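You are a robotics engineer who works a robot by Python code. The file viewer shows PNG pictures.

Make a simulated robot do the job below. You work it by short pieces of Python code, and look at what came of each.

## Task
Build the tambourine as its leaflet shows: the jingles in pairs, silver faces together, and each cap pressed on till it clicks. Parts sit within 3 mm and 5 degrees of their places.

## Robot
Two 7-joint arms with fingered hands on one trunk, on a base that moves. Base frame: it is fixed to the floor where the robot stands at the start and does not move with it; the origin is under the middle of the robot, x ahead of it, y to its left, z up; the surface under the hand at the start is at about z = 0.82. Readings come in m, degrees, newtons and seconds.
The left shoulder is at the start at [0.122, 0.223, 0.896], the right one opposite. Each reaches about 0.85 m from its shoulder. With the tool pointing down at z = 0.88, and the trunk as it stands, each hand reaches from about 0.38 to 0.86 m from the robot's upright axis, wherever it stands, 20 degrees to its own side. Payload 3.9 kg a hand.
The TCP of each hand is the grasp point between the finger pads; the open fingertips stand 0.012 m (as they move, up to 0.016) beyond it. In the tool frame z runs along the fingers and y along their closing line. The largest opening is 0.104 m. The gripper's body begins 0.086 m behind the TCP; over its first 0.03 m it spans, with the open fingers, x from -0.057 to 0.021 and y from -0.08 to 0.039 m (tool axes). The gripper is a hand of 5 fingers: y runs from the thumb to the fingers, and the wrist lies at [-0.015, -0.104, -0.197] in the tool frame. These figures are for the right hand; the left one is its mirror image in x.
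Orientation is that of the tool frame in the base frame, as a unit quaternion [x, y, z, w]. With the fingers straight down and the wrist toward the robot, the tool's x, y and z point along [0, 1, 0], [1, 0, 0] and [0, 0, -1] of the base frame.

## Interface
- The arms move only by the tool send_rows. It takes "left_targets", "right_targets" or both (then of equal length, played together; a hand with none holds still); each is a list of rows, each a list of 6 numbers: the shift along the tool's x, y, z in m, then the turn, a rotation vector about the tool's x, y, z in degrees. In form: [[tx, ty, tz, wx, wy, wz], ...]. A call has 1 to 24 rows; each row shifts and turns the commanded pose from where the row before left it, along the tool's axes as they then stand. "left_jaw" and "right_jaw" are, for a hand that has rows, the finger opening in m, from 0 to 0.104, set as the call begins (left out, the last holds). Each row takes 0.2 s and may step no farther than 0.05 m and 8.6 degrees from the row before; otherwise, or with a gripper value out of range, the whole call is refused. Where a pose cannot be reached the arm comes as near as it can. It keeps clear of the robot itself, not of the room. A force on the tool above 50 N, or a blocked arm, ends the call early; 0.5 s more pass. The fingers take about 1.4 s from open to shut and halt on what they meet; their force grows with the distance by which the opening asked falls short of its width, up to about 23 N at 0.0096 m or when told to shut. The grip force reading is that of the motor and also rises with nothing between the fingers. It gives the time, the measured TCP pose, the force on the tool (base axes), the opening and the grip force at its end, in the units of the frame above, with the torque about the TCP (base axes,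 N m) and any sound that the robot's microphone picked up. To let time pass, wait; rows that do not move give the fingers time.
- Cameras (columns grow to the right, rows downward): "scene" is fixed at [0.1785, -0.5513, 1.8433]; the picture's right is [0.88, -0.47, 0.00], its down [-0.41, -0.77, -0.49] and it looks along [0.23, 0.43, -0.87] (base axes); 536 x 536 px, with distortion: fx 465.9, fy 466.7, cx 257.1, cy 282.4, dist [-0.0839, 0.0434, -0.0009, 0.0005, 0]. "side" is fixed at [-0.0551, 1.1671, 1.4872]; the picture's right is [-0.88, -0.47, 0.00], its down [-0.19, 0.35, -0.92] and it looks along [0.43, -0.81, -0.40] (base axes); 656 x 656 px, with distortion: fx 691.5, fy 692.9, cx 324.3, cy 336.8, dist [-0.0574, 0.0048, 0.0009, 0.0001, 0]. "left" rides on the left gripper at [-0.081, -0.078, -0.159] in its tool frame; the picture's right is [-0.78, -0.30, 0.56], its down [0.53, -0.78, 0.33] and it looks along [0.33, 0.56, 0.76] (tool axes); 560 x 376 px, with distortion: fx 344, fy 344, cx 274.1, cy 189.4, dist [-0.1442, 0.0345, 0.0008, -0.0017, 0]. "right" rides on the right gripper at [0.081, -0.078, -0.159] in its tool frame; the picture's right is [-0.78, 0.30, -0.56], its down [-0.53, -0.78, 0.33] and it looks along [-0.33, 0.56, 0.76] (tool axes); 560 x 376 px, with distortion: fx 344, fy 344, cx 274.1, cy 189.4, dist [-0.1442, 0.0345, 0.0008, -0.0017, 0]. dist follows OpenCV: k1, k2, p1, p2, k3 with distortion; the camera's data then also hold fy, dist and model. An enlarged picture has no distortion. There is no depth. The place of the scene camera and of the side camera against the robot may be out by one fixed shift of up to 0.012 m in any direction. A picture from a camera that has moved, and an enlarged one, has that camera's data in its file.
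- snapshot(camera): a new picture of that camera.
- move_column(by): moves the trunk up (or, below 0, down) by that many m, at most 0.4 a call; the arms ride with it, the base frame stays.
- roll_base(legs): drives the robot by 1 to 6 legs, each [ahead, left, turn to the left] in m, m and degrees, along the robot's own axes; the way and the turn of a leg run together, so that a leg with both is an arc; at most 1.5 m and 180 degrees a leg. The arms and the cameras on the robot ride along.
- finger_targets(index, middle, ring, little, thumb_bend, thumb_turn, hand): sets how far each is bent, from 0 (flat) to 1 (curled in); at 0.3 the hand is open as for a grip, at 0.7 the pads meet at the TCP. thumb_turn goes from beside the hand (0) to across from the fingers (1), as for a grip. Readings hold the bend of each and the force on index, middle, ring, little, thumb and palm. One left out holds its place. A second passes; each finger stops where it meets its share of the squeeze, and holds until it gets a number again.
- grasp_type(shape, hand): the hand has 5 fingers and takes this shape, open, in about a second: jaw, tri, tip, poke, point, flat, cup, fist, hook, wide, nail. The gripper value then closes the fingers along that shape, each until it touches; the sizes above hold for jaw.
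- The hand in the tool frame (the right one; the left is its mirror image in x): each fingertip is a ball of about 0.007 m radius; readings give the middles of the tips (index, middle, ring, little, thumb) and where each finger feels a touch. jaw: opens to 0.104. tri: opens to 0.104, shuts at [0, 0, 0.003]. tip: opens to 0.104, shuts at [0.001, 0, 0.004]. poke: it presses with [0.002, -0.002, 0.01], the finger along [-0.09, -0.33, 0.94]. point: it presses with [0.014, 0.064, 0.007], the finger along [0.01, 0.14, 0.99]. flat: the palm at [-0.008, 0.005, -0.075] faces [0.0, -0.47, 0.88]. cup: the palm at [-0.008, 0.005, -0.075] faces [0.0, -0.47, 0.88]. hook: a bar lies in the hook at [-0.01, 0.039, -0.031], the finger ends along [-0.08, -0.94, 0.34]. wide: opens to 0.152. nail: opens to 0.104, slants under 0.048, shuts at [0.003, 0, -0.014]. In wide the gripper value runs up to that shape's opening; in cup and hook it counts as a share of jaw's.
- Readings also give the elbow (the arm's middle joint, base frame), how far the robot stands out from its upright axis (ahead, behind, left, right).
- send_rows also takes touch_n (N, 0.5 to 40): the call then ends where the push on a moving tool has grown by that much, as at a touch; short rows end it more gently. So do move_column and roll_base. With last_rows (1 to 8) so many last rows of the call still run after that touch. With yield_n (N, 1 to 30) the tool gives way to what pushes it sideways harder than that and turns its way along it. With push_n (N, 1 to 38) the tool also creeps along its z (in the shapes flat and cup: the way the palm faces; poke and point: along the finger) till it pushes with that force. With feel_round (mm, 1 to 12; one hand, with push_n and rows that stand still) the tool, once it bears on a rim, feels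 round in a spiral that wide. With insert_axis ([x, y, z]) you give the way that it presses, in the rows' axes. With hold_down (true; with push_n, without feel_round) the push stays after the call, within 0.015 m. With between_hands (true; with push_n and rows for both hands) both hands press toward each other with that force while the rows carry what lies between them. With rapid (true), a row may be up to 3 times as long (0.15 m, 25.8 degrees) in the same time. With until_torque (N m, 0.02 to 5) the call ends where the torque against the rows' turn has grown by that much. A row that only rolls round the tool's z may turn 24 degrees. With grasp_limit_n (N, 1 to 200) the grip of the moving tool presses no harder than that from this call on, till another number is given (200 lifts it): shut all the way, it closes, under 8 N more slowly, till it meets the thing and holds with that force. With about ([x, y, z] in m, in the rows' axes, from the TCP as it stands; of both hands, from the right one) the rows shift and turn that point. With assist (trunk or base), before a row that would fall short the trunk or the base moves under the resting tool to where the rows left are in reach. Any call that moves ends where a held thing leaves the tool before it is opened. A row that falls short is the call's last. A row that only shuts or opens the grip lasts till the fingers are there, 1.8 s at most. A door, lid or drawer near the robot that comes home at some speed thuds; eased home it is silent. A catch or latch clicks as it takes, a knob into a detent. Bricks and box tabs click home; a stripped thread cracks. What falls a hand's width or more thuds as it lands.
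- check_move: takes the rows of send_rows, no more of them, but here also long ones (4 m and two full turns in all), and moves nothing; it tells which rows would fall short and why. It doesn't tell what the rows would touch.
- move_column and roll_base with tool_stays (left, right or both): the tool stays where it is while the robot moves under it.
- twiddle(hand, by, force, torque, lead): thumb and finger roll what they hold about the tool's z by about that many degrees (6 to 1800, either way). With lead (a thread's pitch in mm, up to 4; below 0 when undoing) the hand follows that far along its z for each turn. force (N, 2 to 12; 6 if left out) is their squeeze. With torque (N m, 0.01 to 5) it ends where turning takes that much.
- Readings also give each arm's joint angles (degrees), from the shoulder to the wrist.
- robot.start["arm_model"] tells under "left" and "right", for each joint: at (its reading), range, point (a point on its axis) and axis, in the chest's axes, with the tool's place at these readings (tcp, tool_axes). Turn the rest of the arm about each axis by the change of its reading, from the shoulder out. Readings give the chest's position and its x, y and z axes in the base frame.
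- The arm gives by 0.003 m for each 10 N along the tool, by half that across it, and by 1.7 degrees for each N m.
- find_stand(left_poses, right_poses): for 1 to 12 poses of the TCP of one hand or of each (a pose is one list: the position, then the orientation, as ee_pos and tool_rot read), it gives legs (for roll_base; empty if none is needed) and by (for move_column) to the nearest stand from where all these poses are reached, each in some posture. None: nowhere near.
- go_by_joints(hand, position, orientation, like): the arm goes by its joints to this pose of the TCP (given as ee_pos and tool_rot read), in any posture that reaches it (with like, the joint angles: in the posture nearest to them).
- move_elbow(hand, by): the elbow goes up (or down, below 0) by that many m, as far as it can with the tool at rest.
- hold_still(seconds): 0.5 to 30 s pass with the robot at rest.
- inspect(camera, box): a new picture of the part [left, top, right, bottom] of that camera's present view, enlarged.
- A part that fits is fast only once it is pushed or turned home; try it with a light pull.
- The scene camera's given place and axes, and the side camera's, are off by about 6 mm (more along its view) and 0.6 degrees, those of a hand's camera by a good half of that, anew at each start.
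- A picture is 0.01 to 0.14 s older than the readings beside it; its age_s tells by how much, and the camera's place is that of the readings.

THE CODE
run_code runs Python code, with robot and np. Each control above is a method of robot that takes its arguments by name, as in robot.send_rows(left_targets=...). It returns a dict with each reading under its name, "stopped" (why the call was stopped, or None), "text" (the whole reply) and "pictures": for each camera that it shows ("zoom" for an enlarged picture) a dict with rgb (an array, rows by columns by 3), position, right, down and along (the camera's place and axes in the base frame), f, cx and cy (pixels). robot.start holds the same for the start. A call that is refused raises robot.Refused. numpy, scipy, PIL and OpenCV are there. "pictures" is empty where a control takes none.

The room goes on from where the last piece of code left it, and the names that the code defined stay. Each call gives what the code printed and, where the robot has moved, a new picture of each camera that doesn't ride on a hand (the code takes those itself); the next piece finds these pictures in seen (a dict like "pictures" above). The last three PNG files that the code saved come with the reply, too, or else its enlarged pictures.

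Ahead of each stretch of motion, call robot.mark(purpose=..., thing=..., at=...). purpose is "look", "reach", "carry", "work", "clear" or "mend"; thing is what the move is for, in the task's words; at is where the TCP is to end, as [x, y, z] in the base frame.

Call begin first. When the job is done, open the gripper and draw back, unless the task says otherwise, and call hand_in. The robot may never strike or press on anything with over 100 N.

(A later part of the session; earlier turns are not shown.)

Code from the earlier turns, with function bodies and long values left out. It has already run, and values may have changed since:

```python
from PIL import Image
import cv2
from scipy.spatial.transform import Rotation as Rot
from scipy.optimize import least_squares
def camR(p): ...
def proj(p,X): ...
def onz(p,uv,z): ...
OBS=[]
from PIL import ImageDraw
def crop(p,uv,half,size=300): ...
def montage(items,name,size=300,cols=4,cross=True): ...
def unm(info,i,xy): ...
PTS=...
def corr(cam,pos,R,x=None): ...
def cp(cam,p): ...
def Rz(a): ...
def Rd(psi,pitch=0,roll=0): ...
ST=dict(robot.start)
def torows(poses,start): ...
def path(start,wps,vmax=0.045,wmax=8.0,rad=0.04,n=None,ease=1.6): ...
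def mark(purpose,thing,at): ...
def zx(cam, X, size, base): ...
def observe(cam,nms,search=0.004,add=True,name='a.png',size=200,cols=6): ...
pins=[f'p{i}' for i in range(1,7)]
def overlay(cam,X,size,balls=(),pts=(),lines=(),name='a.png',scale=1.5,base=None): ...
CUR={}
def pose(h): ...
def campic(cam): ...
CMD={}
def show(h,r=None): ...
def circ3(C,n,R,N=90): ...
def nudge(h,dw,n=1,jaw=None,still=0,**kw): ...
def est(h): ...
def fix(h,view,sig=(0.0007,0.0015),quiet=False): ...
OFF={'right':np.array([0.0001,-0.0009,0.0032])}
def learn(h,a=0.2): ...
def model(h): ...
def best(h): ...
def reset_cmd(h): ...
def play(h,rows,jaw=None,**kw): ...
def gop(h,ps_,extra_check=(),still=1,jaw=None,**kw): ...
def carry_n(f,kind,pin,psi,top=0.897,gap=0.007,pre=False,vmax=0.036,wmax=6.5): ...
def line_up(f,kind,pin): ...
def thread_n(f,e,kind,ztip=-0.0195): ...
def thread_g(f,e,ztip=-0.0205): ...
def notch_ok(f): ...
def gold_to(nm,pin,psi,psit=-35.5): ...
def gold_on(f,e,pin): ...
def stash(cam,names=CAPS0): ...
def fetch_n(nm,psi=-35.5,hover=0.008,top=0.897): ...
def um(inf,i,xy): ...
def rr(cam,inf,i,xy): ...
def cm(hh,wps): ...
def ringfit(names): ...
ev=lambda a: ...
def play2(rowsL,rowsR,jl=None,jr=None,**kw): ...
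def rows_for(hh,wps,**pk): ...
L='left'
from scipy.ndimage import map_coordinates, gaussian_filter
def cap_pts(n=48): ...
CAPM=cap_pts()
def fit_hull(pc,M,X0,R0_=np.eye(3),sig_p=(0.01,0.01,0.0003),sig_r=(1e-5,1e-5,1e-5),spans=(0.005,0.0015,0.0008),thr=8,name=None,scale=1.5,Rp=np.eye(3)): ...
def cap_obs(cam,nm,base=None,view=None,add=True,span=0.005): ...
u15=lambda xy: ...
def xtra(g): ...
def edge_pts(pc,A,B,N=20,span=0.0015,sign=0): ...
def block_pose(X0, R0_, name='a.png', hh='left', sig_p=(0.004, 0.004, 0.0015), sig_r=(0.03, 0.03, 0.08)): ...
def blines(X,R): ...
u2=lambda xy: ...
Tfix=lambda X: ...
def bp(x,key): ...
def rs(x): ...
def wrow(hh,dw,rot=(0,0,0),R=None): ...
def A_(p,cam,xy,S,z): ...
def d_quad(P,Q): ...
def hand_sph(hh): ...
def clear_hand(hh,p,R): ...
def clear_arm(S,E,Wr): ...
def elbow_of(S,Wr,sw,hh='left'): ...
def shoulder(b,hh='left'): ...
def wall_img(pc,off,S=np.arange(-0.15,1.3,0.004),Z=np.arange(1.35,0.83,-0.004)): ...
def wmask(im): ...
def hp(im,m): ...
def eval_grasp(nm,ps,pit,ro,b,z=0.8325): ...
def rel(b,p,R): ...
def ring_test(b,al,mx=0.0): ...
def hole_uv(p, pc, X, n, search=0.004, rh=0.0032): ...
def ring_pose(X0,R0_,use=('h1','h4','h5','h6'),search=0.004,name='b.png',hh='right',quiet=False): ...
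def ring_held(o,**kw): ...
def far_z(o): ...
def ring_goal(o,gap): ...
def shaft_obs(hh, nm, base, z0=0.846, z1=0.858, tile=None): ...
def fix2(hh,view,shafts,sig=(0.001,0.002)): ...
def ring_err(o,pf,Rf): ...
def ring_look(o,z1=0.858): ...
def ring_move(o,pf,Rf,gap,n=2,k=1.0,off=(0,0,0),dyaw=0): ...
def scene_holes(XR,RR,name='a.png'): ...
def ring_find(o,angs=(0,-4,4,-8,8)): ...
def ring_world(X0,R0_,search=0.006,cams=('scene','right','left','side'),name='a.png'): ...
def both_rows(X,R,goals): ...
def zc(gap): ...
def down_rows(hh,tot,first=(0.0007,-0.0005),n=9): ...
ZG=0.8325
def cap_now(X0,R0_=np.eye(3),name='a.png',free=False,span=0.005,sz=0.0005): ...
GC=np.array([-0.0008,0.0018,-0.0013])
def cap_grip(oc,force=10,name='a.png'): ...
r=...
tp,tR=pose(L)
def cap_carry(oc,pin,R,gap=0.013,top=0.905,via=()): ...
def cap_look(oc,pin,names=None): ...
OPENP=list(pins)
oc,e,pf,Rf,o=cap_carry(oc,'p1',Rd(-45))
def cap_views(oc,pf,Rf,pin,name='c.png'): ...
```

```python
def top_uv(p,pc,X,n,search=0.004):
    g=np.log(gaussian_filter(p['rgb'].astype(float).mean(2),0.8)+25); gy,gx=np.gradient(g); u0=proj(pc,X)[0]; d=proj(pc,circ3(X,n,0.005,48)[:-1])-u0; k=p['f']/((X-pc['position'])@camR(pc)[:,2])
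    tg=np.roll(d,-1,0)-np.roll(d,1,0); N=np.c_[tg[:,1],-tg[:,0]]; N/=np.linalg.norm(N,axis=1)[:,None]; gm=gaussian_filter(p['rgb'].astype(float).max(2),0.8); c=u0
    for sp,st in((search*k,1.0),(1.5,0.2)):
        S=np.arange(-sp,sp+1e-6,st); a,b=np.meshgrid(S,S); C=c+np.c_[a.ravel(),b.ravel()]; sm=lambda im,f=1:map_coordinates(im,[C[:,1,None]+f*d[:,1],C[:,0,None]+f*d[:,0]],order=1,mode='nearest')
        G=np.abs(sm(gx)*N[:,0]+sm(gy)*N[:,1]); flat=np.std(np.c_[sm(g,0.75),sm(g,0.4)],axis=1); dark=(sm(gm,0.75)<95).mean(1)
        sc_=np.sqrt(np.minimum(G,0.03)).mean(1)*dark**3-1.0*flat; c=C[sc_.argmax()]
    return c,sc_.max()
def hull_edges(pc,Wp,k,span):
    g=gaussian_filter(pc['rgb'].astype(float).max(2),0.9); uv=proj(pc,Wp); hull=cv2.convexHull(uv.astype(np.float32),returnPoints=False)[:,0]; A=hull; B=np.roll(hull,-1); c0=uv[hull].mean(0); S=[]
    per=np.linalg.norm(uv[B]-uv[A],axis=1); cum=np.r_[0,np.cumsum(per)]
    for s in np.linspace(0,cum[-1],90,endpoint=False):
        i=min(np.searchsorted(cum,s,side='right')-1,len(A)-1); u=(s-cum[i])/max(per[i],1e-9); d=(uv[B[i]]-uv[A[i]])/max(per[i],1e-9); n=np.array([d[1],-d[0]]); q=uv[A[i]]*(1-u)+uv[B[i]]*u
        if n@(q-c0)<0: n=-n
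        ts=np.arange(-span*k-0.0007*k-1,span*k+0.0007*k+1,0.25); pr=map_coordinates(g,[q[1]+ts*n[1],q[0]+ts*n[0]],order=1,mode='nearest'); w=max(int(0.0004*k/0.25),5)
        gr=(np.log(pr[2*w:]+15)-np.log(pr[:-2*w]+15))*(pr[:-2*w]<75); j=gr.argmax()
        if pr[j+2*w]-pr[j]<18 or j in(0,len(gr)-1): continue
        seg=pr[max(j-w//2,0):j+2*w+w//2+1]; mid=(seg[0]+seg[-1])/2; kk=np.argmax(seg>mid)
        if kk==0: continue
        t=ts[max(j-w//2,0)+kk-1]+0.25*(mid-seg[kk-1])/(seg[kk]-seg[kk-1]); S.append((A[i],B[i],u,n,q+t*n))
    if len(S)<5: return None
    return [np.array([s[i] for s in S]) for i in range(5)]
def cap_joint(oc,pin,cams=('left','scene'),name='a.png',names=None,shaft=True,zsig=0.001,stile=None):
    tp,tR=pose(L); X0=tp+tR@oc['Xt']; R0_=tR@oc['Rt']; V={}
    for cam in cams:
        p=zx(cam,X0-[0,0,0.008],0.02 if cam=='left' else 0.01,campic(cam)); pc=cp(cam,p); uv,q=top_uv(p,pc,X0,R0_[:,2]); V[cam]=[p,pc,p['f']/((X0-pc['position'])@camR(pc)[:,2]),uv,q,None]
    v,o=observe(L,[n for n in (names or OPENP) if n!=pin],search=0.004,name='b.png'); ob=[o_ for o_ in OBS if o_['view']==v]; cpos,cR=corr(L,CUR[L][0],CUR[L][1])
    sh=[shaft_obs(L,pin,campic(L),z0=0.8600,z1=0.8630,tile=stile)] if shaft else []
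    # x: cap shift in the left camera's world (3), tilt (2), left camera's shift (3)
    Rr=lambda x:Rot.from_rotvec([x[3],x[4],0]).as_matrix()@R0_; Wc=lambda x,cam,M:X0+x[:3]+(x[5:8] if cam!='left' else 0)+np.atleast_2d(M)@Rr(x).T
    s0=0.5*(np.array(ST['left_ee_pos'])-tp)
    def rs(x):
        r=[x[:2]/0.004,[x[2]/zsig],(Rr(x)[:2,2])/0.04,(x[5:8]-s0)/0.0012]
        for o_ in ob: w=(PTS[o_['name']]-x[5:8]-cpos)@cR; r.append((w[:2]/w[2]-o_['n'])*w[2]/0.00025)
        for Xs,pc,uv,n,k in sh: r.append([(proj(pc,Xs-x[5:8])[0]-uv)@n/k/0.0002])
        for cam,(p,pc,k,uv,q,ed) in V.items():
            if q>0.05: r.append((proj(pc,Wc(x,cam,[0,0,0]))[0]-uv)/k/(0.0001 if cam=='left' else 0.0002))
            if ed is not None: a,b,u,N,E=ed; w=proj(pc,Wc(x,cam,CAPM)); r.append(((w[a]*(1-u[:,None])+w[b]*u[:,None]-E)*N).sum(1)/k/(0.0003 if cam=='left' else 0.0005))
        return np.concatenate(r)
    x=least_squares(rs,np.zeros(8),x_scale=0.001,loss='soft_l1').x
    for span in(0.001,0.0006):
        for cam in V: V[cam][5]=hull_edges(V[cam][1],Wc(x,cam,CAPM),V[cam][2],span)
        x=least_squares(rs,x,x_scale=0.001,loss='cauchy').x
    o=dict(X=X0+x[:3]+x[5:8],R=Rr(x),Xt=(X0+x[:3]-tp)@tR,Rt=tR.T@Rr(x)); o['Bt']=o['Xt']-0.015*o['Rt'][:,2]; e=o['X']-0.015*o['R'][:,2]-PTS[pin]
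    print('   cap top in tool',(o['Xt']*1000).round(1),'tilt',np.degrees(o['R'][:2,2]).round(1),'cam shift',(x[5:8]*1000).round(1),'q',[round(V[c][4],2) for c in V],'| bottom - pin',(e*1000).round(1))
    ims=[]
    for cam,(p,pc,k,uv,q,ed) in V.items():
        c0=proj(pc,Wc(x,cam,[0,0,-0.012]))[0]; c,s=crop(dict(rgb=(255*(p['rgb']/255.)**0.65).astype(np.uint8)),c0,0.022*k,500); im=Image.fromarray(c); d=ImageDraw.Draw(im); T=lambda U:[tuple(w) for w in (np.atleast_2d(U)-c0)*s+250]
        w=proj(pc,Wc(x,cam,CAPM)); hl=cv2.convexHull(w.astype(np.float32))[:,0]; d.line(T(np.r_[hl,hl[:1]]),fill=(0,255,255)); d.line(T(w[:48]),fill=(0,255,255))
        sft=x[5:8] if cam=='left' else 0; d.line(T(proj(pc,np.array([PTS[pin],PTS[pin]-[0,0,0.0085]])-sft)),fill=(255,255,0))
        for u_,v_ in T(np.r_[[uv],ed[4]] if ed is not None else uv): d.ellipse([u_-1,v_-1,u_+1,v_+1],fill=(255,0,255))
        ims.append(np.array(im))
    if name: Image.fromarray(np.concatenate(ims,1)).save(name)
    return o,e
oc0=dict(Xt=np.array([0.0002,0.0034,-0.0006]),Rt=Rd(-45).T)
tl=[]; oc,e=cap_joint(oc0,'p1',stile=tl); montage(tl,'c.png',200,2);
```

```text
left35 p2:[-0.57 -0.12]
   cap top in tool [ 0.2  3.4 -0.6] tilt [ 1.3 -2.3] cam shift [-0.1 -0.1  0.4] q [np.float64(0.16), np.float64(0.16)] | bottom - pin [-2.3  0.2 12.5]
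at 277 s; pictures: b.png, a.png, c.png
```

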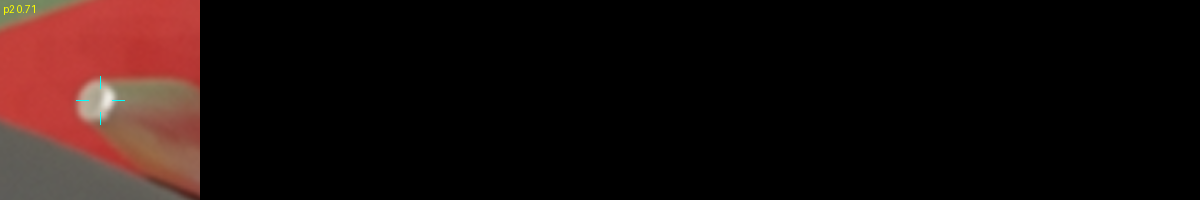

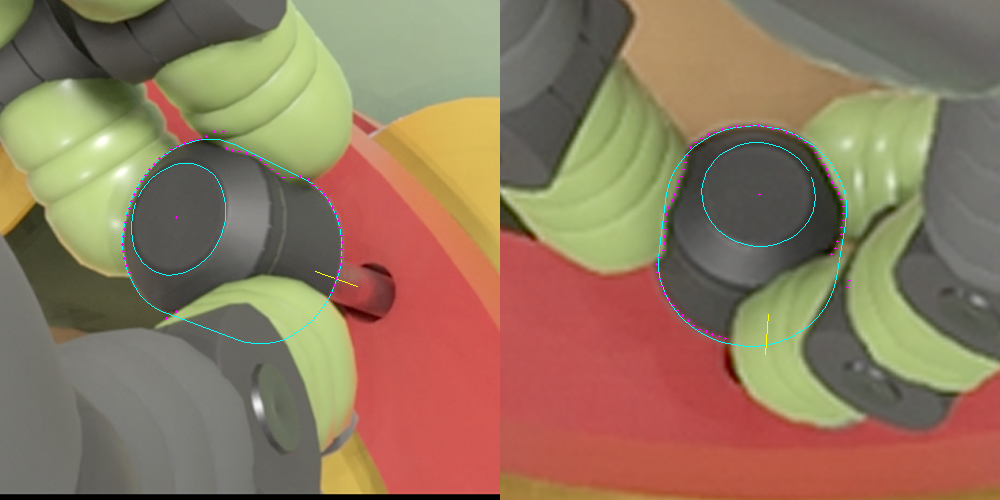

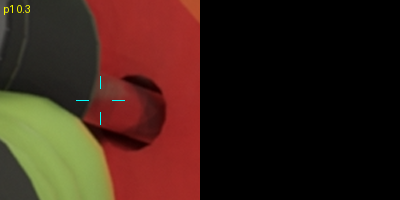

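```python
def sounds(r): return [l for l in r['text'].split('\n') if any(w in l.lower() for w in('sound','click','heard','microphone','thud'))]
def cap_down(oc,e,k=0.9,touch=4):
    p0,R0_=CMD[L]; n=oc['R'][:,2]; Q=Rot.from_rotvec(0.8*np.cross(n,[0,0,1.])).as_matrix(); R1=Q@R0_
    p1=p0+(R0_-R1)@oc['Bt']+np.array([-k*e[0],-k*e[1],-(e[2]-0.005)])
    ps_=[(p0+(p1-p0)*0.5,Rot.from_matrix([R0_,R1]).mean().as_matrix()),(p1,R1)]+[(p1-[0,0,0.003*i],R1) for i in range(1,6)]
    z0=est(L)[0][2]; mark('work','cap',p1+OFF[L]-[0,0,0.0135])
    r=play(L,torows(ps_,CMD[L]),touch_n=touch); show(L,r); dep=z0-est(L)[0][2]-e[2]; print('   past the tip mm',round(dep*1000,1),sounds(r)); return r,dep
r,dep=cap_down(oc,e)
oc2,e2=cap_joint(oc,'p1',shaft=False)
```

```text
[279.0] left [ 0.405  -0.1628  0.8745] ypr [-45.04  -2.04  -0.37] F [0.1, -1.0, 2.6] w 0.0068 g 10.1 ff [7.0, 5.4, 0.0, 0.0, 10.1, 0.0] stop None {'left_touch': [[-0.0053, 0.0055, 0.0032], [0.0051, 0.006, 0.0029], None, None, [0.0001, -0.0083, 0.003]]}
    true-cmd mm [-0.39  1.45  3.19] deg [ 0.15 -0.15 -0.04]
   past the tip mm 7.7 []
left36 p2:[ 0.83 -0.24]
   cap top in tool [-0.   3.7 -0.5] tilt [-1.  -1.2] cam shift [-0.  -0.  -1.1] q [np.float64(0.16), np.float64(0.16)] | bottom - pin [ 0.3  0.7 -8.2]
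at 279 s; pictures: scene, side, b.png, a.png
```

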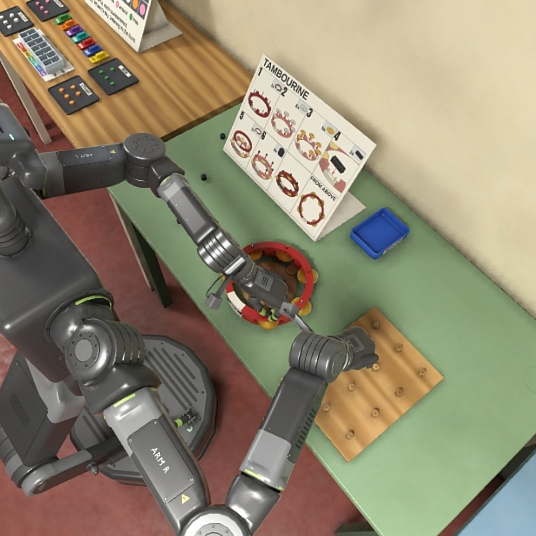

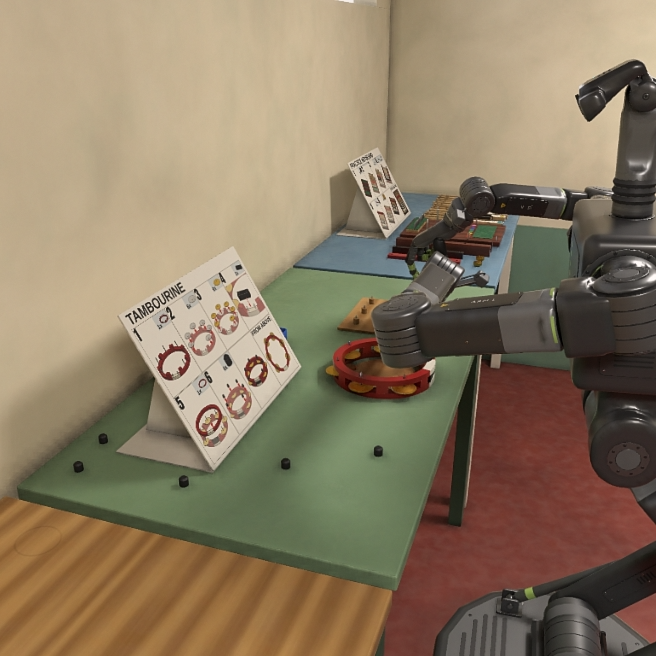

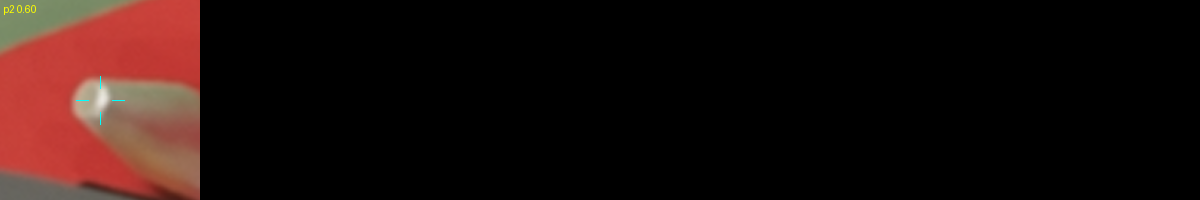

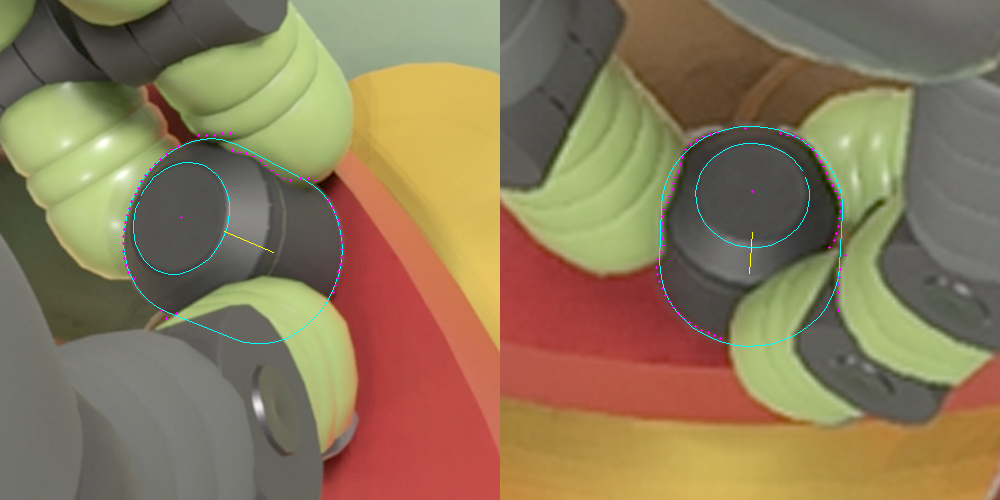

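```python
z0=est(L)[0][2]
r=play(L,[[0.]*6]*4,push_n=16); show(L,r); print(sounds(r),(est(L)[0][2]-z0)*1000); print(r['text'])
oc2,e2=cap_joint(oc,'p1',shaft=False,zsig=0.003)
```

```text
[279.9] left [ 0.405  -0.1632  0.8743] ypr [-45.07  -2.1   -0.43] F [0.5, 1.6, 15.4] w 0.006 g 10.3 ff [7.1, 6.3, 0.1, 0.1, 22.8, 0.0] stop None {'left_touch': [[-0.0058, 0.0052, 0.0029], [0.0048, 0.0054, 0.0043], None, None, [-0.0019, -0.0117, 0.0078]]}
    true-cmd mm [0.34 0.74 1.42] deg [ 0.07 -0.07  0.  ]
[] -0.1420340469642234
clock: 279.9
left_ee_pos: [0.4043, -0.1647, 0.8715]
left_tool_rot: [0.924, 0.382, 0.002, 0.019]
left_ft_force: [0.5, 1.6, 15.4]
left_mean force: [0.19, 0.97, 12.38]
left_ft_torque: [0.17, 0.16, -0.02]
left_gripper_width: 0.006
left_grasp_force: 10.3
left_shape: tri
left_bend: [0.69, 0.69, 1.0, 1.0, 0.66, 1.0]
left_finger forces: [7.1, 6.3, 0.1, 0.1, 22.8, 0.0]
left_fingertips: [[-0.0089, 0.0086, 0.0043], [0.0089, 0.0086, 0.0036], [0.0248, -0.0053, -0.0646], [0.0356, -0.0058, -0.0705], [0.0002, -0.0132, 0.003]]
left_touch: [[-0.0058, 0.0052, 0.0029], [0.0048, 0.0054, 0.0043], -, -, [-0.0019, -0.0117, 0.0078]]
left_joint angles: [76.8, -8.1, -91.2, 89.1, 47.4, -61.2, 46.4]
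left_elbow: [0.2902, 0.228, 1.0677]
right_ee_pos: [0.4684, -0.3572, 0.961]
right_tool_rot: [0.673, 0.739, -0.006, 0.001]
right_ft_force: [0.1, -0.2, -0.6]
right_mean force: [-0.25, -0.05, 0.23]
right_ft_torque: [0.05, -0.01, -0.02]
right_gripper_width: 0.0306
right_grasp_force: 0.1
right_shape: tri
right_bend: [0.58, 0.58, 0.95, 0.96, 0.58, 1.0]
right_finger forces: [0.0, 0.1, 0.0, 0.1, 0.0, 0.1]
right_fingertips: [[0.009, 0.0233, 0.004], [-0.0092, 0.0233, 0.0037], [-0.0259, -0.0076, -0.0547], [-0.037, -0.0084, -0.0613], [-0.0007, -0.0241, 0.0032]]
right_joint angles: [119.6, 101.0, -112.4, 123.0, -111.9, 64.8, -146.4]
right_elbow: [0.1111, -0.5377, 1.1291]
left joints allow a turn about the tool's z of: [80.0, -50.0]
trunk travel left (down, up): [-0.273, 0.118]
robot x, y, heading: [-0.0004, 0.0031, 12.7]
stands out: [0.437, 0.383, 0.283, 0.616]
chest position: [-0.0146, -0.0042, 1.158]
chest axes: [[0.9738, 0.2214, -0.0511], [-0.2216, 0.9751, 0.0019], [0.0502, 0.0095, 0.9987]]
left37 p2:[ 0.58 -0.31]
   cap top in tool [ 0.2  3.5 -0.2] tilt [-0.7 -0.6] cam shift [-0.   0.1 -0.8] q [np.float64(0.16), np.float64(0.15)] | bottom - pin [ 0.3  0.6 -8.4]
at 280 s; pictures: scene, side, b.png, a.png
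```

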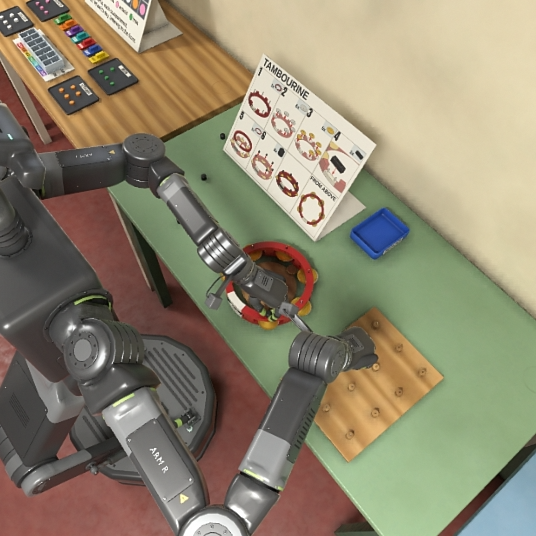

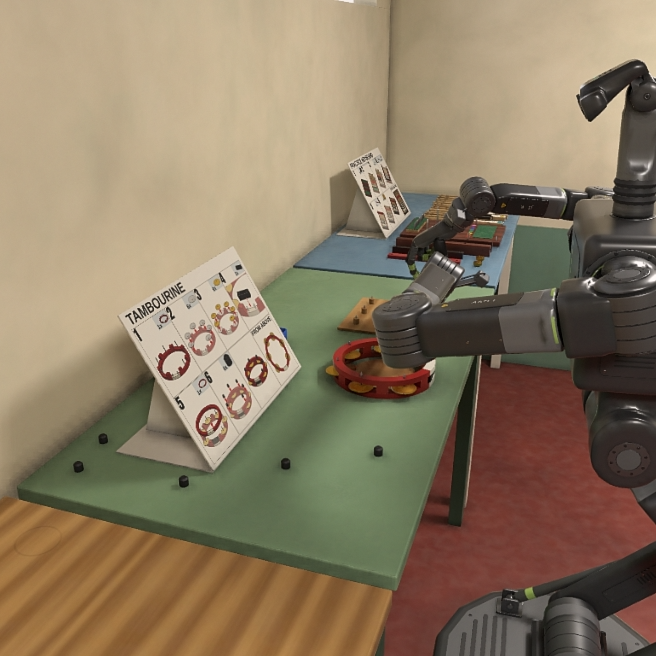

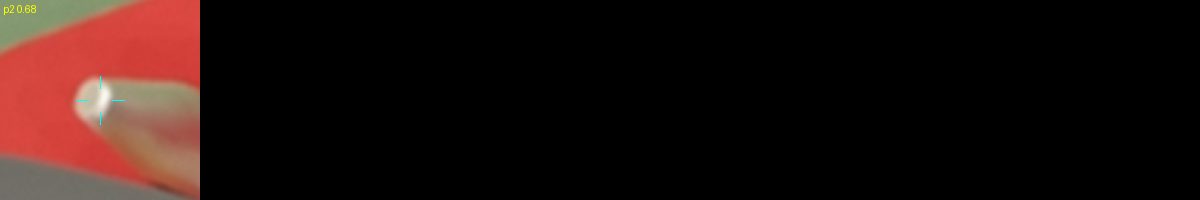

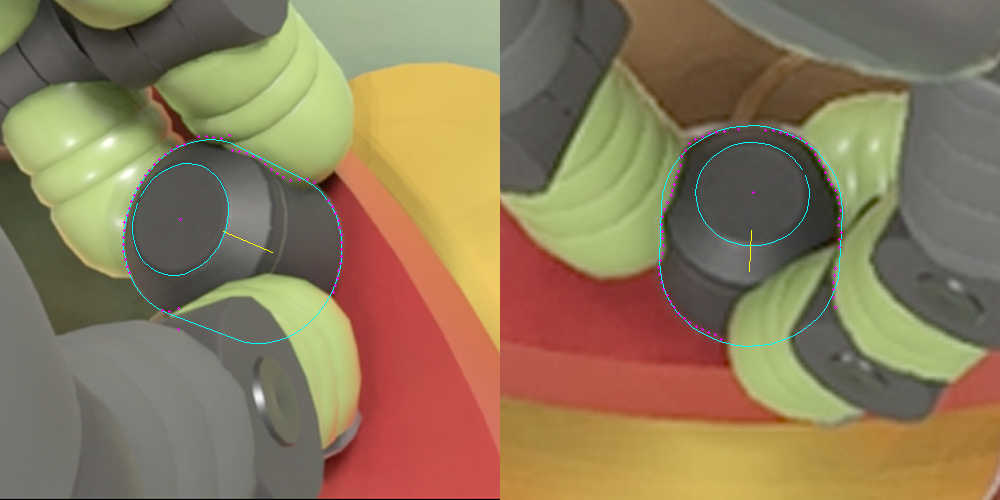

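```python
def cap_press(force=20,rise=0.0140,dy=-0.001):
    R=CMD[L][1]
    r=play(L,[[0.]*6,wrow(L,[0,0,0.003]),wrow(L,np.array([0,0,rise-0.003])+dy*R[:,1])],jaw=0.017); show(L,r)
    r=play(L,[[0.]*6],jaw=0.0,grasp_limit_n=15); show(L,r); print(ST['left_fingertips']); z0=est(L)[0][2]
    r=play(L,[[0.]*6]*6,push_n=force); show(L,r); print('   down',round((z0-est(L)[0][2])*1000,1),sounds(r),ST['left_ft_torque']); return r
mark('work','cap',model(L)+[0,0,0.011])
r=cap_press(20,rise=0.0165)
print([l for l in r['text'].split('\n') if not l.startswith(('left','right'))])
overlay(L,PTS['p1'],0.02,name='a.png')
```

```text
[281.8] left [ 0.4035 -0.1628  0.8821] ypr [-44.97  -1.96  -0.5 ] F [0.0, 0.0, 0.0] w 0.0182 g 0.1 ff [0.0, 0.1, 0.0, 0.1, 0.0, 0.0] stop None {}
    true-cmd mm [-0.47  0.45 -7.25] deg [0.11 0.08 0.1 ]
[282.9] left [ 0.4038 -0.1629  0.8835] ypr [-45.01  -2.    -0.52] F [1.5, -0.5, 2.1] w 0.0041 g 5.4 ff [2.6, 3.7, 0.0, 0.0, 4.1, 0.0] stop None {'left_touch': [[-0.0059, 0.0044, 0.0078], [0.0053, 0.0072, 0.0102], None, None, [-0.0011, -0.0065, 0.0063]]}
    true-cmd mm [-0.12  0.35 -5.92] deg [0.07 0.07 0.06]
[[-0.0087, 0.0081, 0.0034], [0.0074, 0.0099, 0.005], [0.0248, -0.0064, -0.0581], [0.0352, -0.0082, -0.0635], [0.0, -0.0099, 0.0036]]
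[284.4] left [ 0.4052 -0.1628  0.8807] ypr [-44.99  -2.43  -0.36] F [0.6, 2.4, 20.6] w 0.006 g 5.3 ff [4.4, 6.0, 0.0, 0.1, 15.2, 0.0] stop None {'left_touch': [[-0.006, 0.0051, 0.0072], [0.0048, 0.007, 0.0084], None, None, [0.0009, -0.0064, 0.0063]], 'heard': 'snap'}
    true-cmd mm [0.17 1.01 0.76] deg [-0.04 -0.03  0.04]
   down 2.7 ['heard: snap'] [0.08, 0.05, 0.01]
['clock: 284.4', 'trunk travel left (down, up): [-0.273, 0.118]', 'robot x, y, heading: [-0.0004, 0.0031, 12.7]', 'stands out: [0.436, 0.383, 0.283, 0.615]', 'chest position: [-0.0154, -0.005, 1.1584]', 'chest axes: [[0.9738, 0.2214, -0.0509], [-0.2217, 0.9751, 0.0013], [0.0499, 0.01, 0.9987]]', 'heard: snap']
at 284 s; pictures: scene, side, a.png
```

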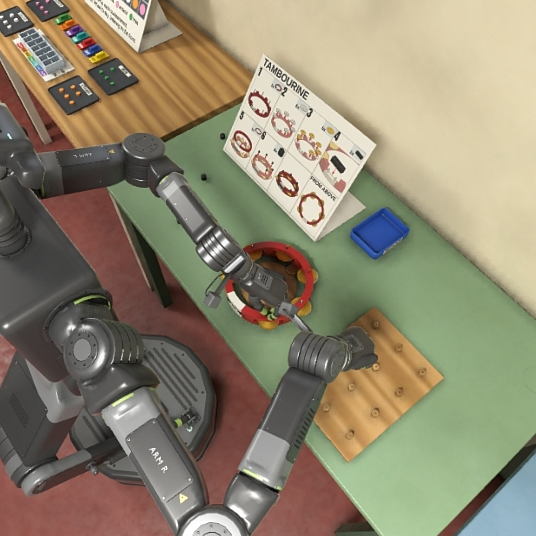

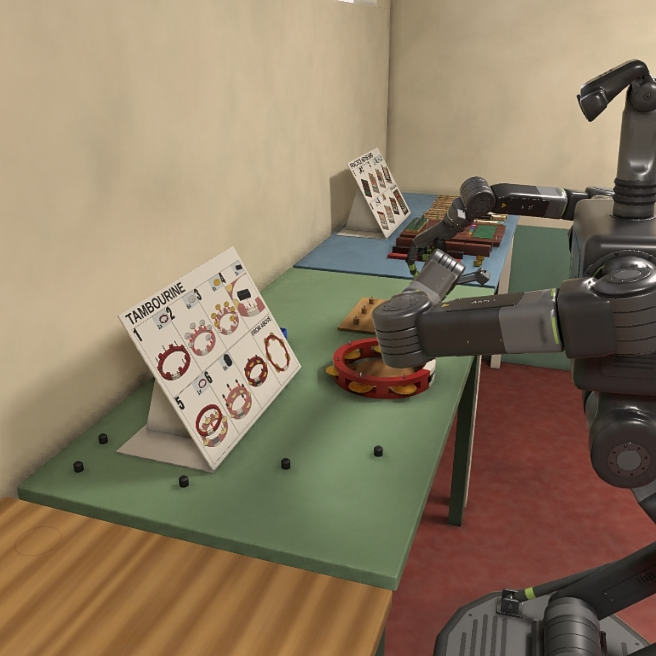

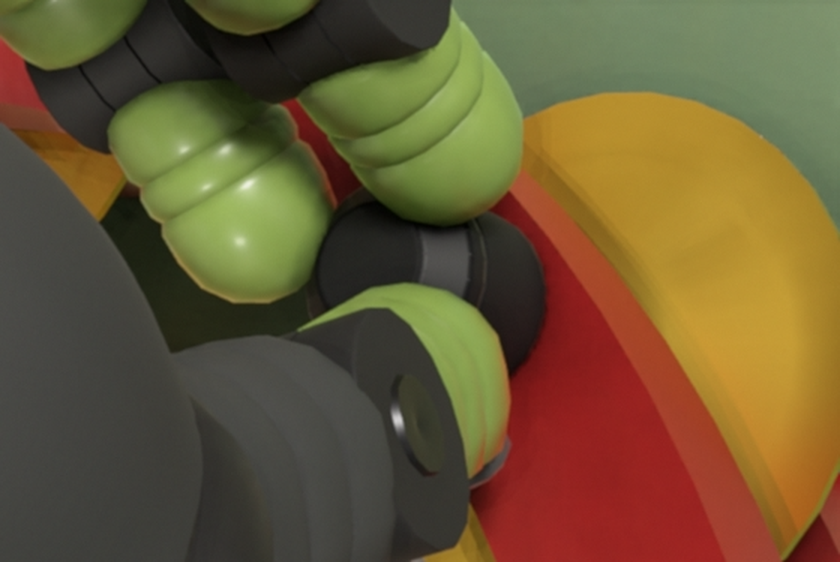

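```python
r=play(L,[wrow(L,[0,0,0.002]),[0.]*6,[0.]*6],jaw=0.018); reset_cmd(L); show(L,r)
dz=0.8742-est(L)[0][2]
if abs(dz)>0.0012: r=nudge(L,[0,0,dz]); show(L,r)
r=play(L,[[0.]*6],jaw=0.002,grasp_limit_n=5); show(L,r); z0=est(L)[0][2]
r=play(L,[wrow(L,[0,0,0.001])]*3+[[0.]*6]*3); show(L,r); print('up',(est(L)[0][2]-z0)*1000,ST['left_mean force'])
oc2,e2=cap_joint(oc,'p1',shaft=False,zsig=0.003)
overlay('side',PTS['p1']-[0,0,0.02],0.01,name='c.png',scale=1.3)
```

```text
[285.5] left [ 0.4039 -0.1623  0.8737] ypr [-45.07  -1.86  -0.45] F [1.0, -1.7, 2.5] w 0.0192 g 0.1 ff [0.0, 0.1, 0.1, 0.0, 2.0, 0.0] stop None {'left_touch': [None, None, None, None, [-0.0026, -0.0194, 0.0129]]}
    true-cmd mm [-0.26  1.55  0.83] deg [-0.06  0.06  0.  ]
[286.2] left [ 0.4038 -0.1627  0.874 ] ypr [-45.08  -1.81  -0.52] F [0.5, -1.3, 2.3] w 0.0211 g 0.1 ff [0.0, 0.1, 0.0, 0.0, 1.9, 0.0] stop None {'left_touch': [None, None, None, None, [-0.0042, -0.0229, 0.0117]]}
    true-cmd mm [-0.31  1.17 -0.21] deg [-0.08  0.15 -0.01]
[287.5] left [ 0.4039 -0.1628  0.8735] ypr [-45.09  -1.8   -0.49] F [0.4, -0.7, -0.1] w 0.0105 g 5.1 ff [2.4, 2.4, 0.1, 0.0, 4.3, 0.0] stop None {'left_touch': [[-0.0055, 0.0071, 0.0017], [0.0048, 0.008, 0.0033], None, None, [-0.0003, -0.0089, 0.0028]]}
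    true-cmd mm [-0.28  1.04 -0.69] deg [-0.05  0.14 -0.02]
[288.8] left [ 0.4026 -0.1632  0.8759] ypr [-44.95  -1.82  -0.41] F [0.3, 0.8, -1.9] w 0.01 g 5.0 ff [2.1, 2.7, 0.1, 0.0, 4.1, 0.0] stop None {'left_touch': [[-0.0054, 0.0068, 0.0029], [0.0049, 0.0077, 0.0032], None, None, [0.0007, -0.007, 0.0016]]}
    true-cmd mm [-1.55  0.64 -1.33] deg [-0.    0.06  0.12]
up 2.029117365337174 [0.34, 0.24, -2.2]
left38 p2:[-0.32 -0.13]
   cap top in tool [0.3 3.7 0.3] tilt [-0.7  0. ] cam shift [ 2.2  0.3 -1. ] q [np.float64(0.16), np.float64(0.15)] | bottom - pin [ 0.4  0.5 -7.5]
at 289 s; pictures: scene, side, b.png, a.png, c.png
```

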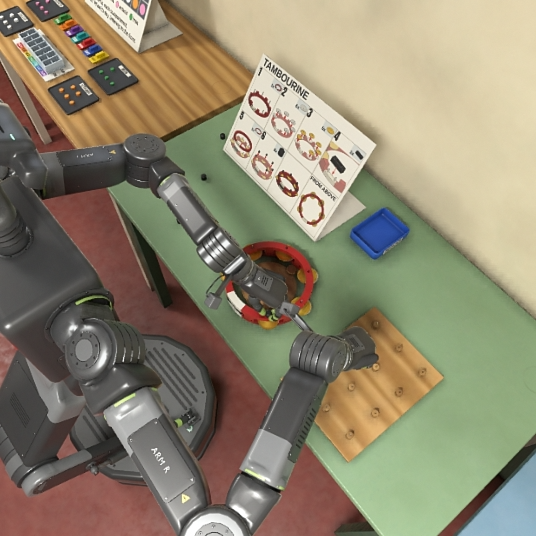

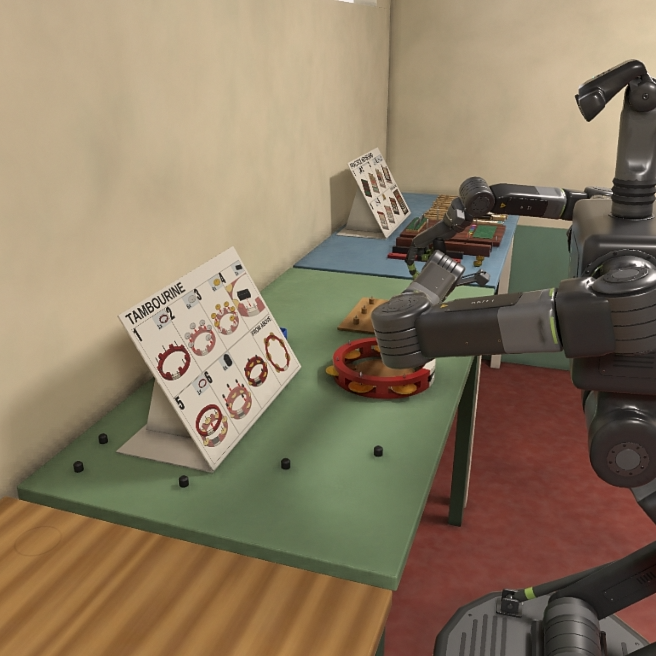

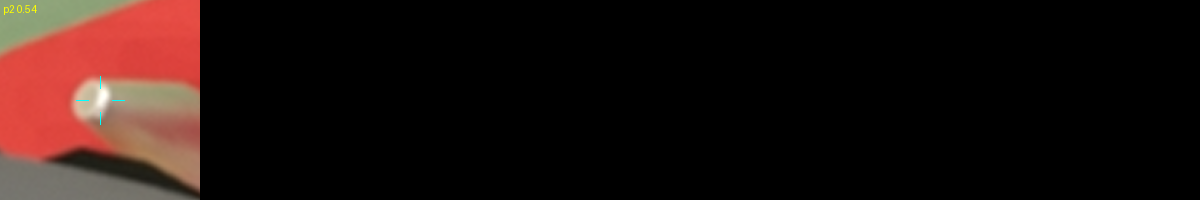

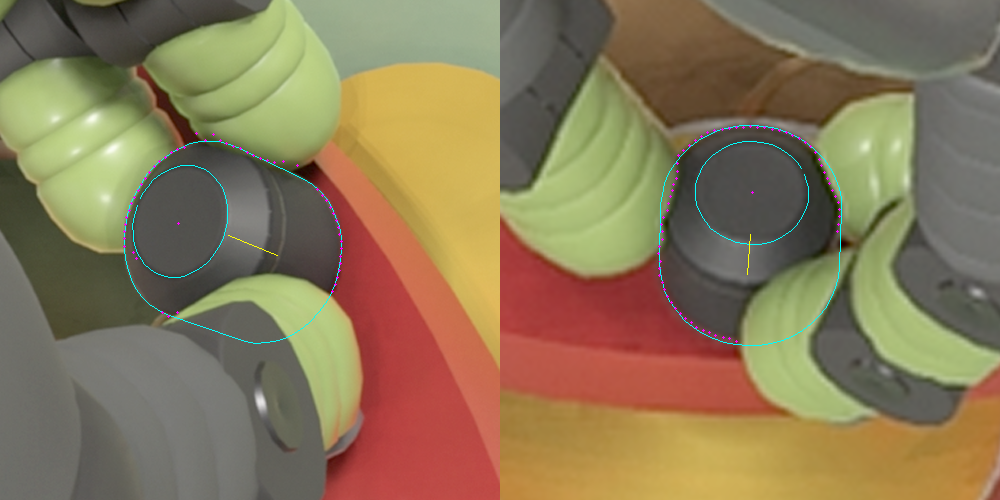

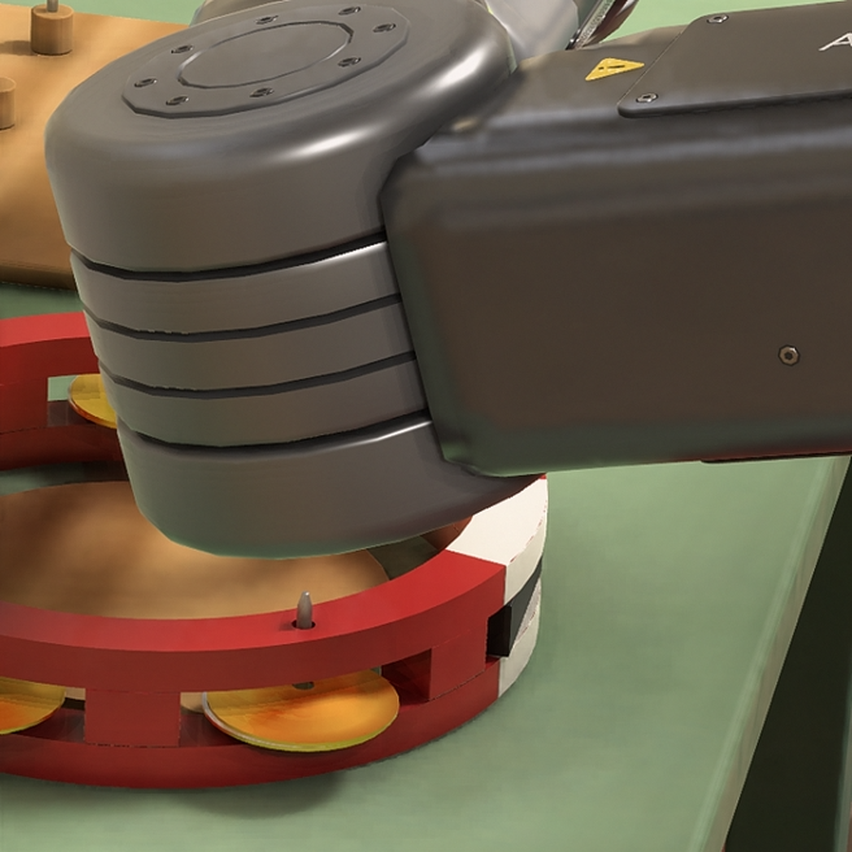

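```python
OPENP.remove('p1')
ZG=0.8345; GC=np.array([-0.0003,0.0025,0.0003])
def cap_reach(nm,R,top=0.905,hover=0.02,pre=(),via=()):
    g=np.r_[PTS[nm][:2],ZG]; g[:2]-=(R@GC)[:2]*0.3; p=model(L); R1=CMD[L][1]
    mark('reach','cap',g)
    ps_=list(pre); p=ps_[-1][0] if ps_ else p
    ps_+=path((p,R1),[(np.r_[p[:2],top],R1)]+list(via)+[(np.r_[g[:2],top-0.012],R),(g+[0,0,hover],R)],vmax=0.042,wmax=8,rad=0.03,ease=2.2)
    print('   clearance',np.min([clear_hand(L,q,Q)[:2] for q,Q in ps_+[(g,R)]],0).round(3))
    gop(L,ps_,extra_check=[(g,R)],jaw=0.028)
    return cap_now(PTS[nm])
def cap_grip(oc,force=12,name='a.png'):
    tp,tR=pose(L); d=oc['X']-(tp+tR@GC); dw=d*[0.75,0.75,1]; dw[2]=ZG-best(L)[2]
    a=np.r_[dw[:2],dw[2]*0.4]; b=dw-a
    r=play(L,[wrow(L,a),wrow(L,b*0.65),wrow(L,b*0.35)]); learn(L)
    if max(ST['left_finger forces'])>0.5: print('   touching',ST['left_touch']); nudge(L,[0,0,0.0015])
    r=play(L,[[0.]*6],jaw=0.0,grasp_limit_n=force); show(L,r); print('   est z',est(L)[0][2].round(4),ST['left_fingertips'])
    tp,tR=pose(L); X0=np.r_[(tp+tR@GC)[:2],0.8337]; p=zx(L,X0,0.02,campic(L)); pc=cp(L,p); uv,q=top_uv(p,pc,X0,[0,0,1],0.005)
    zt=0.8337+(tp[2]-est(L)[0][2]); X=onz(pc,uv,zt); o=dict(X=X,R=np.eye(3),Xt=(X-tp)@tR,Rt=tR.T); o['Bt']=o['Xt']-0.015*o['Rt'][:,2]
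    print('   cap top in tool',(o['Xt']*1000).round(1),round(q,2))
    im=Image.fromarray((255*(p['rgb']/255.)**0.7).astype(np.uint8)); d=ImageDraw.Draw(im); d.line([tuple(v) for v in proj(pc,circ3(X,[0,0,1],0.005))],fill=(0,255,255)); im.save(name)
    t=ST['left_touch']; ok=ST['left_grasp_force']>0.7*force and all(t[i] is not None for i in(0,1,4)) and q>0.08
    return o,ok
def cap_carry(oc,pin,R,gap=0.011,top=0.905,via=(),**kw):
    p=model(L); R1=CMD[L][1]; tgt=PTS[pin]+[0,0,gap]-R@oc['Bt']
    mark('carry','cap',tgt-[0,0,gap+0.0085])
    ps_=path((p,R1),[(np.r_[p[:2],top],R1)]+list(via)+[(np.r_[tgt[:2],top+0.006],R),(tgt,R)],vmax=0.042,wmax=8,rad=0.03,ease=2.2)
    print('   clearance',np.min([clear_hand(L,q,Q)[:2] for q,Q in ps_],0).round(3))
    gop(L,ps_,extra_check=[(tgt-[0,0,0.03],R)])
    return cap_joint(oc,pin,**kw)
mark('clear','cap',model(L)+[0,0,0.03])
r=play(L,[wrow(L,[0,0,-0.001]),[0.]*6],jaw=0.024)
oc=cap_reach('c2',Rd(-42)); print(ST['left_joint angles'])
oc,ok=cap_grip(oc); print(ok)
```

```text
clearance [0.19  0.476]
[293.4] left [0.3382 0.2143 0.8512] ypr [-42.12  -0.28  -0.2 ] F [0.2, 0.0, 0.0] w 0.0281 g 0.1 ff [0.0, 0.0, 0.1, 0.0, 0.1, 0.0] stop None {}
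    true-cmd mm [ 0.18  2.4  -3.3 ] deg [-0.33 -0.07 -0.12]
    rows 14 err mm [ 0.7  1.1 -4. ]
   cap [0.3382 0.2125 0.8335] top in tool [-1.1  1.1 17.7] tilt [-0. -0.] k 100 rms 0.13
[73.7, 59.5, -90.8, 125.5, 61.6, -45.3, 17.4]
[295.7] left [0.3382 0.213  0.8355] ypr [-42.13  -0.38  -0.23] F [0.2, -0.3, 0.1] w 0.0095 g 12.0 ff [4.1, 5.4, 0.0, 0.0, 8.1, 0.1] stop None {'left_touch': [[-0.0046, 0.0061, 0.0024], [0.006, 0.005, 0.0022], None, None, [-0.0005, -0.0086, 0.0024]]}
    true-cmd mm [ 1.41  0.98 -1.69] deg [-0.43 -0.13 -0.13]
   est z 0.8344 [[-0.0085, 0.0091, 0.0039], [0.0088, 0.0096, 0.0048], [0.0244, -0.0072, -0.0566], [0.0361, -0.0078, -0.0641], [-0.001, -0.0131, 0.0033]]
   cap top in tool [-1.5  1.5  0.8] 0.16
True
at 296 s; pictures: scene, side, a.png
```

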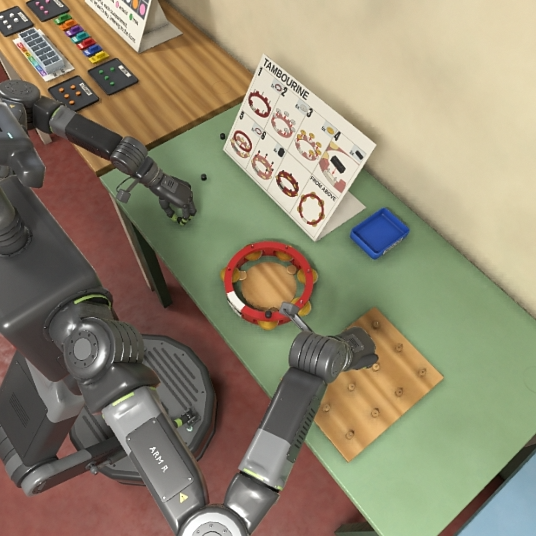

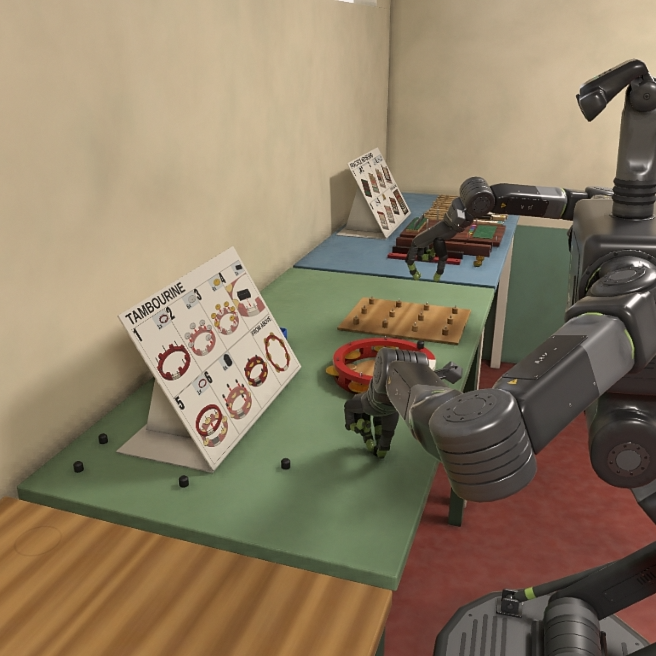

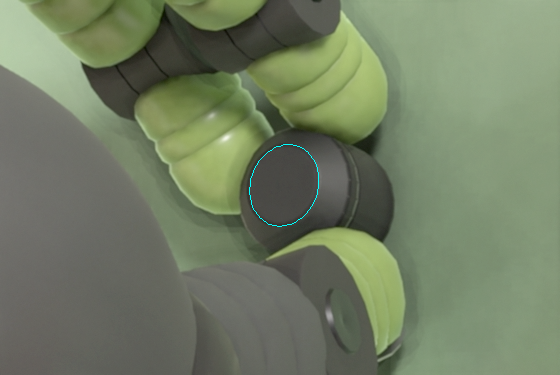

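```python
def repins(name='c.png'):
    items=[]; out={}
    for cam in('scene','side'):
        base=campic(cam)
        for nm in OPENP:
            X=PTS[nm]; p=zx(cam,X,0.008,base); pc=cp(cam,p); k=p['f']/((X-pc['position'])@camR(pc)[:,2]); items.append((cam+nm,p,proj(pc,X)[0],0.005*k))
    globals()['infp']=montage(items,name,200,len(OPENP))
repins()
```

```text
at 296 s; pictures: c.png
```

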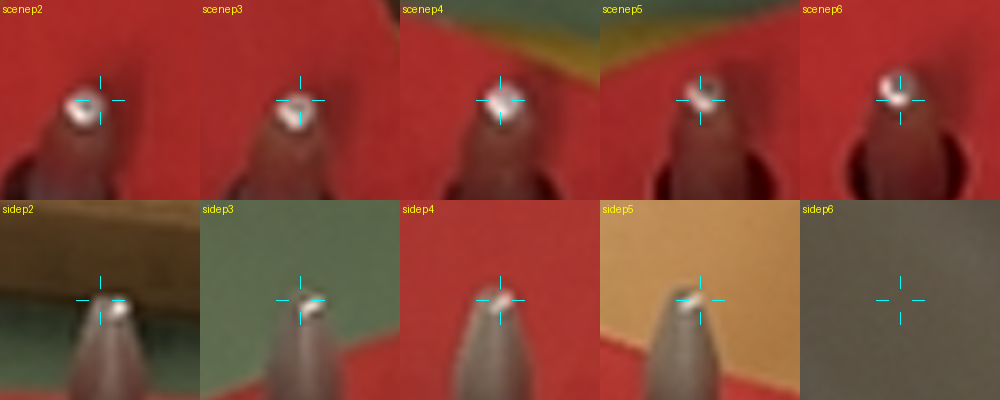

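```python
def move_pins(clicks):
    # clicks: {tile index: (x,y)} in the last repins montage
    ob=[(infp[i][0],cp('scene' if infp[i][0].startswith('scene') else 'side',infp[i][1]),unm(infp,i,xy)) for i,xy in clicks.items()]
    C=np.r_[ringfit(pins)[0],0]; T=lambda x,X:C+np.r_[x[:2],0]+Rz(np.degrees(x[2]))@(X-C)
    s=least_squares(lambda x:np.concatenate([(proj(pc,T(x,PTS[lab[-2:]]))[0]-uv)*(1 if lab[1]=='c' else 0.6) for lab,pc,uv in ob]),np.zeros(3),x_scale=0.001)
    print('frame moved',(s.x[:2]*1000).round(2),np.degrees(s.x[2]).round(2),'res px',np.abs(s.fun).max().round(2))
    for n in pins+['d1','d2']: PTS[n]=T(s.x,PTS[n])
move_pins({0:(86,106),1:(297,109),2:(505,101),3:(704,95),4:(898,87),5:(111,302),6:(305,301),7:(495,300),8:(687,297)})
oc,e=cap_carry(oc,'p6',Rd(-42))
```

```text
frame moved [-0.16  0.29] -0.34 res px 0.29
   clearance [0.195 0.472]
[298.1] left [ 0.3831 -0.0067  0.8921] ypr [-42.09  -0.32  -0.4 ] F [0.3, 0.2, -0.2] w 0.0087 g 11.7 ff [4.7, 6.4, 0.0, 0.0, 10.0, 0.0] stop None {'left_touch': [[-0.0052, 0.0065, 0.0027], [0.0063, 0.0059, 0.0027], None, None, [0.0, -0.0073, 0.0013]]}
    true-cmd mm [ 1.97  2.21 -3.15] deg [-0.51  0.03 -0.09]
    rows 11 err mm [ 1.8  1.  -1.4]
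left39 p2:[-0.41  0.13] p3:[-0.72  0.05]
   cap top in tool [-0.3  3.6  0.8] tilt [ 0.3 -0.5] cam shift [-0.6 -0.   0.2] q [np.float64(0.16), np.float64(0.15)] | bottom - pin [3.2 1.7 9.3]
at 298 s; pictures: scene, side, b.png, a.png
```

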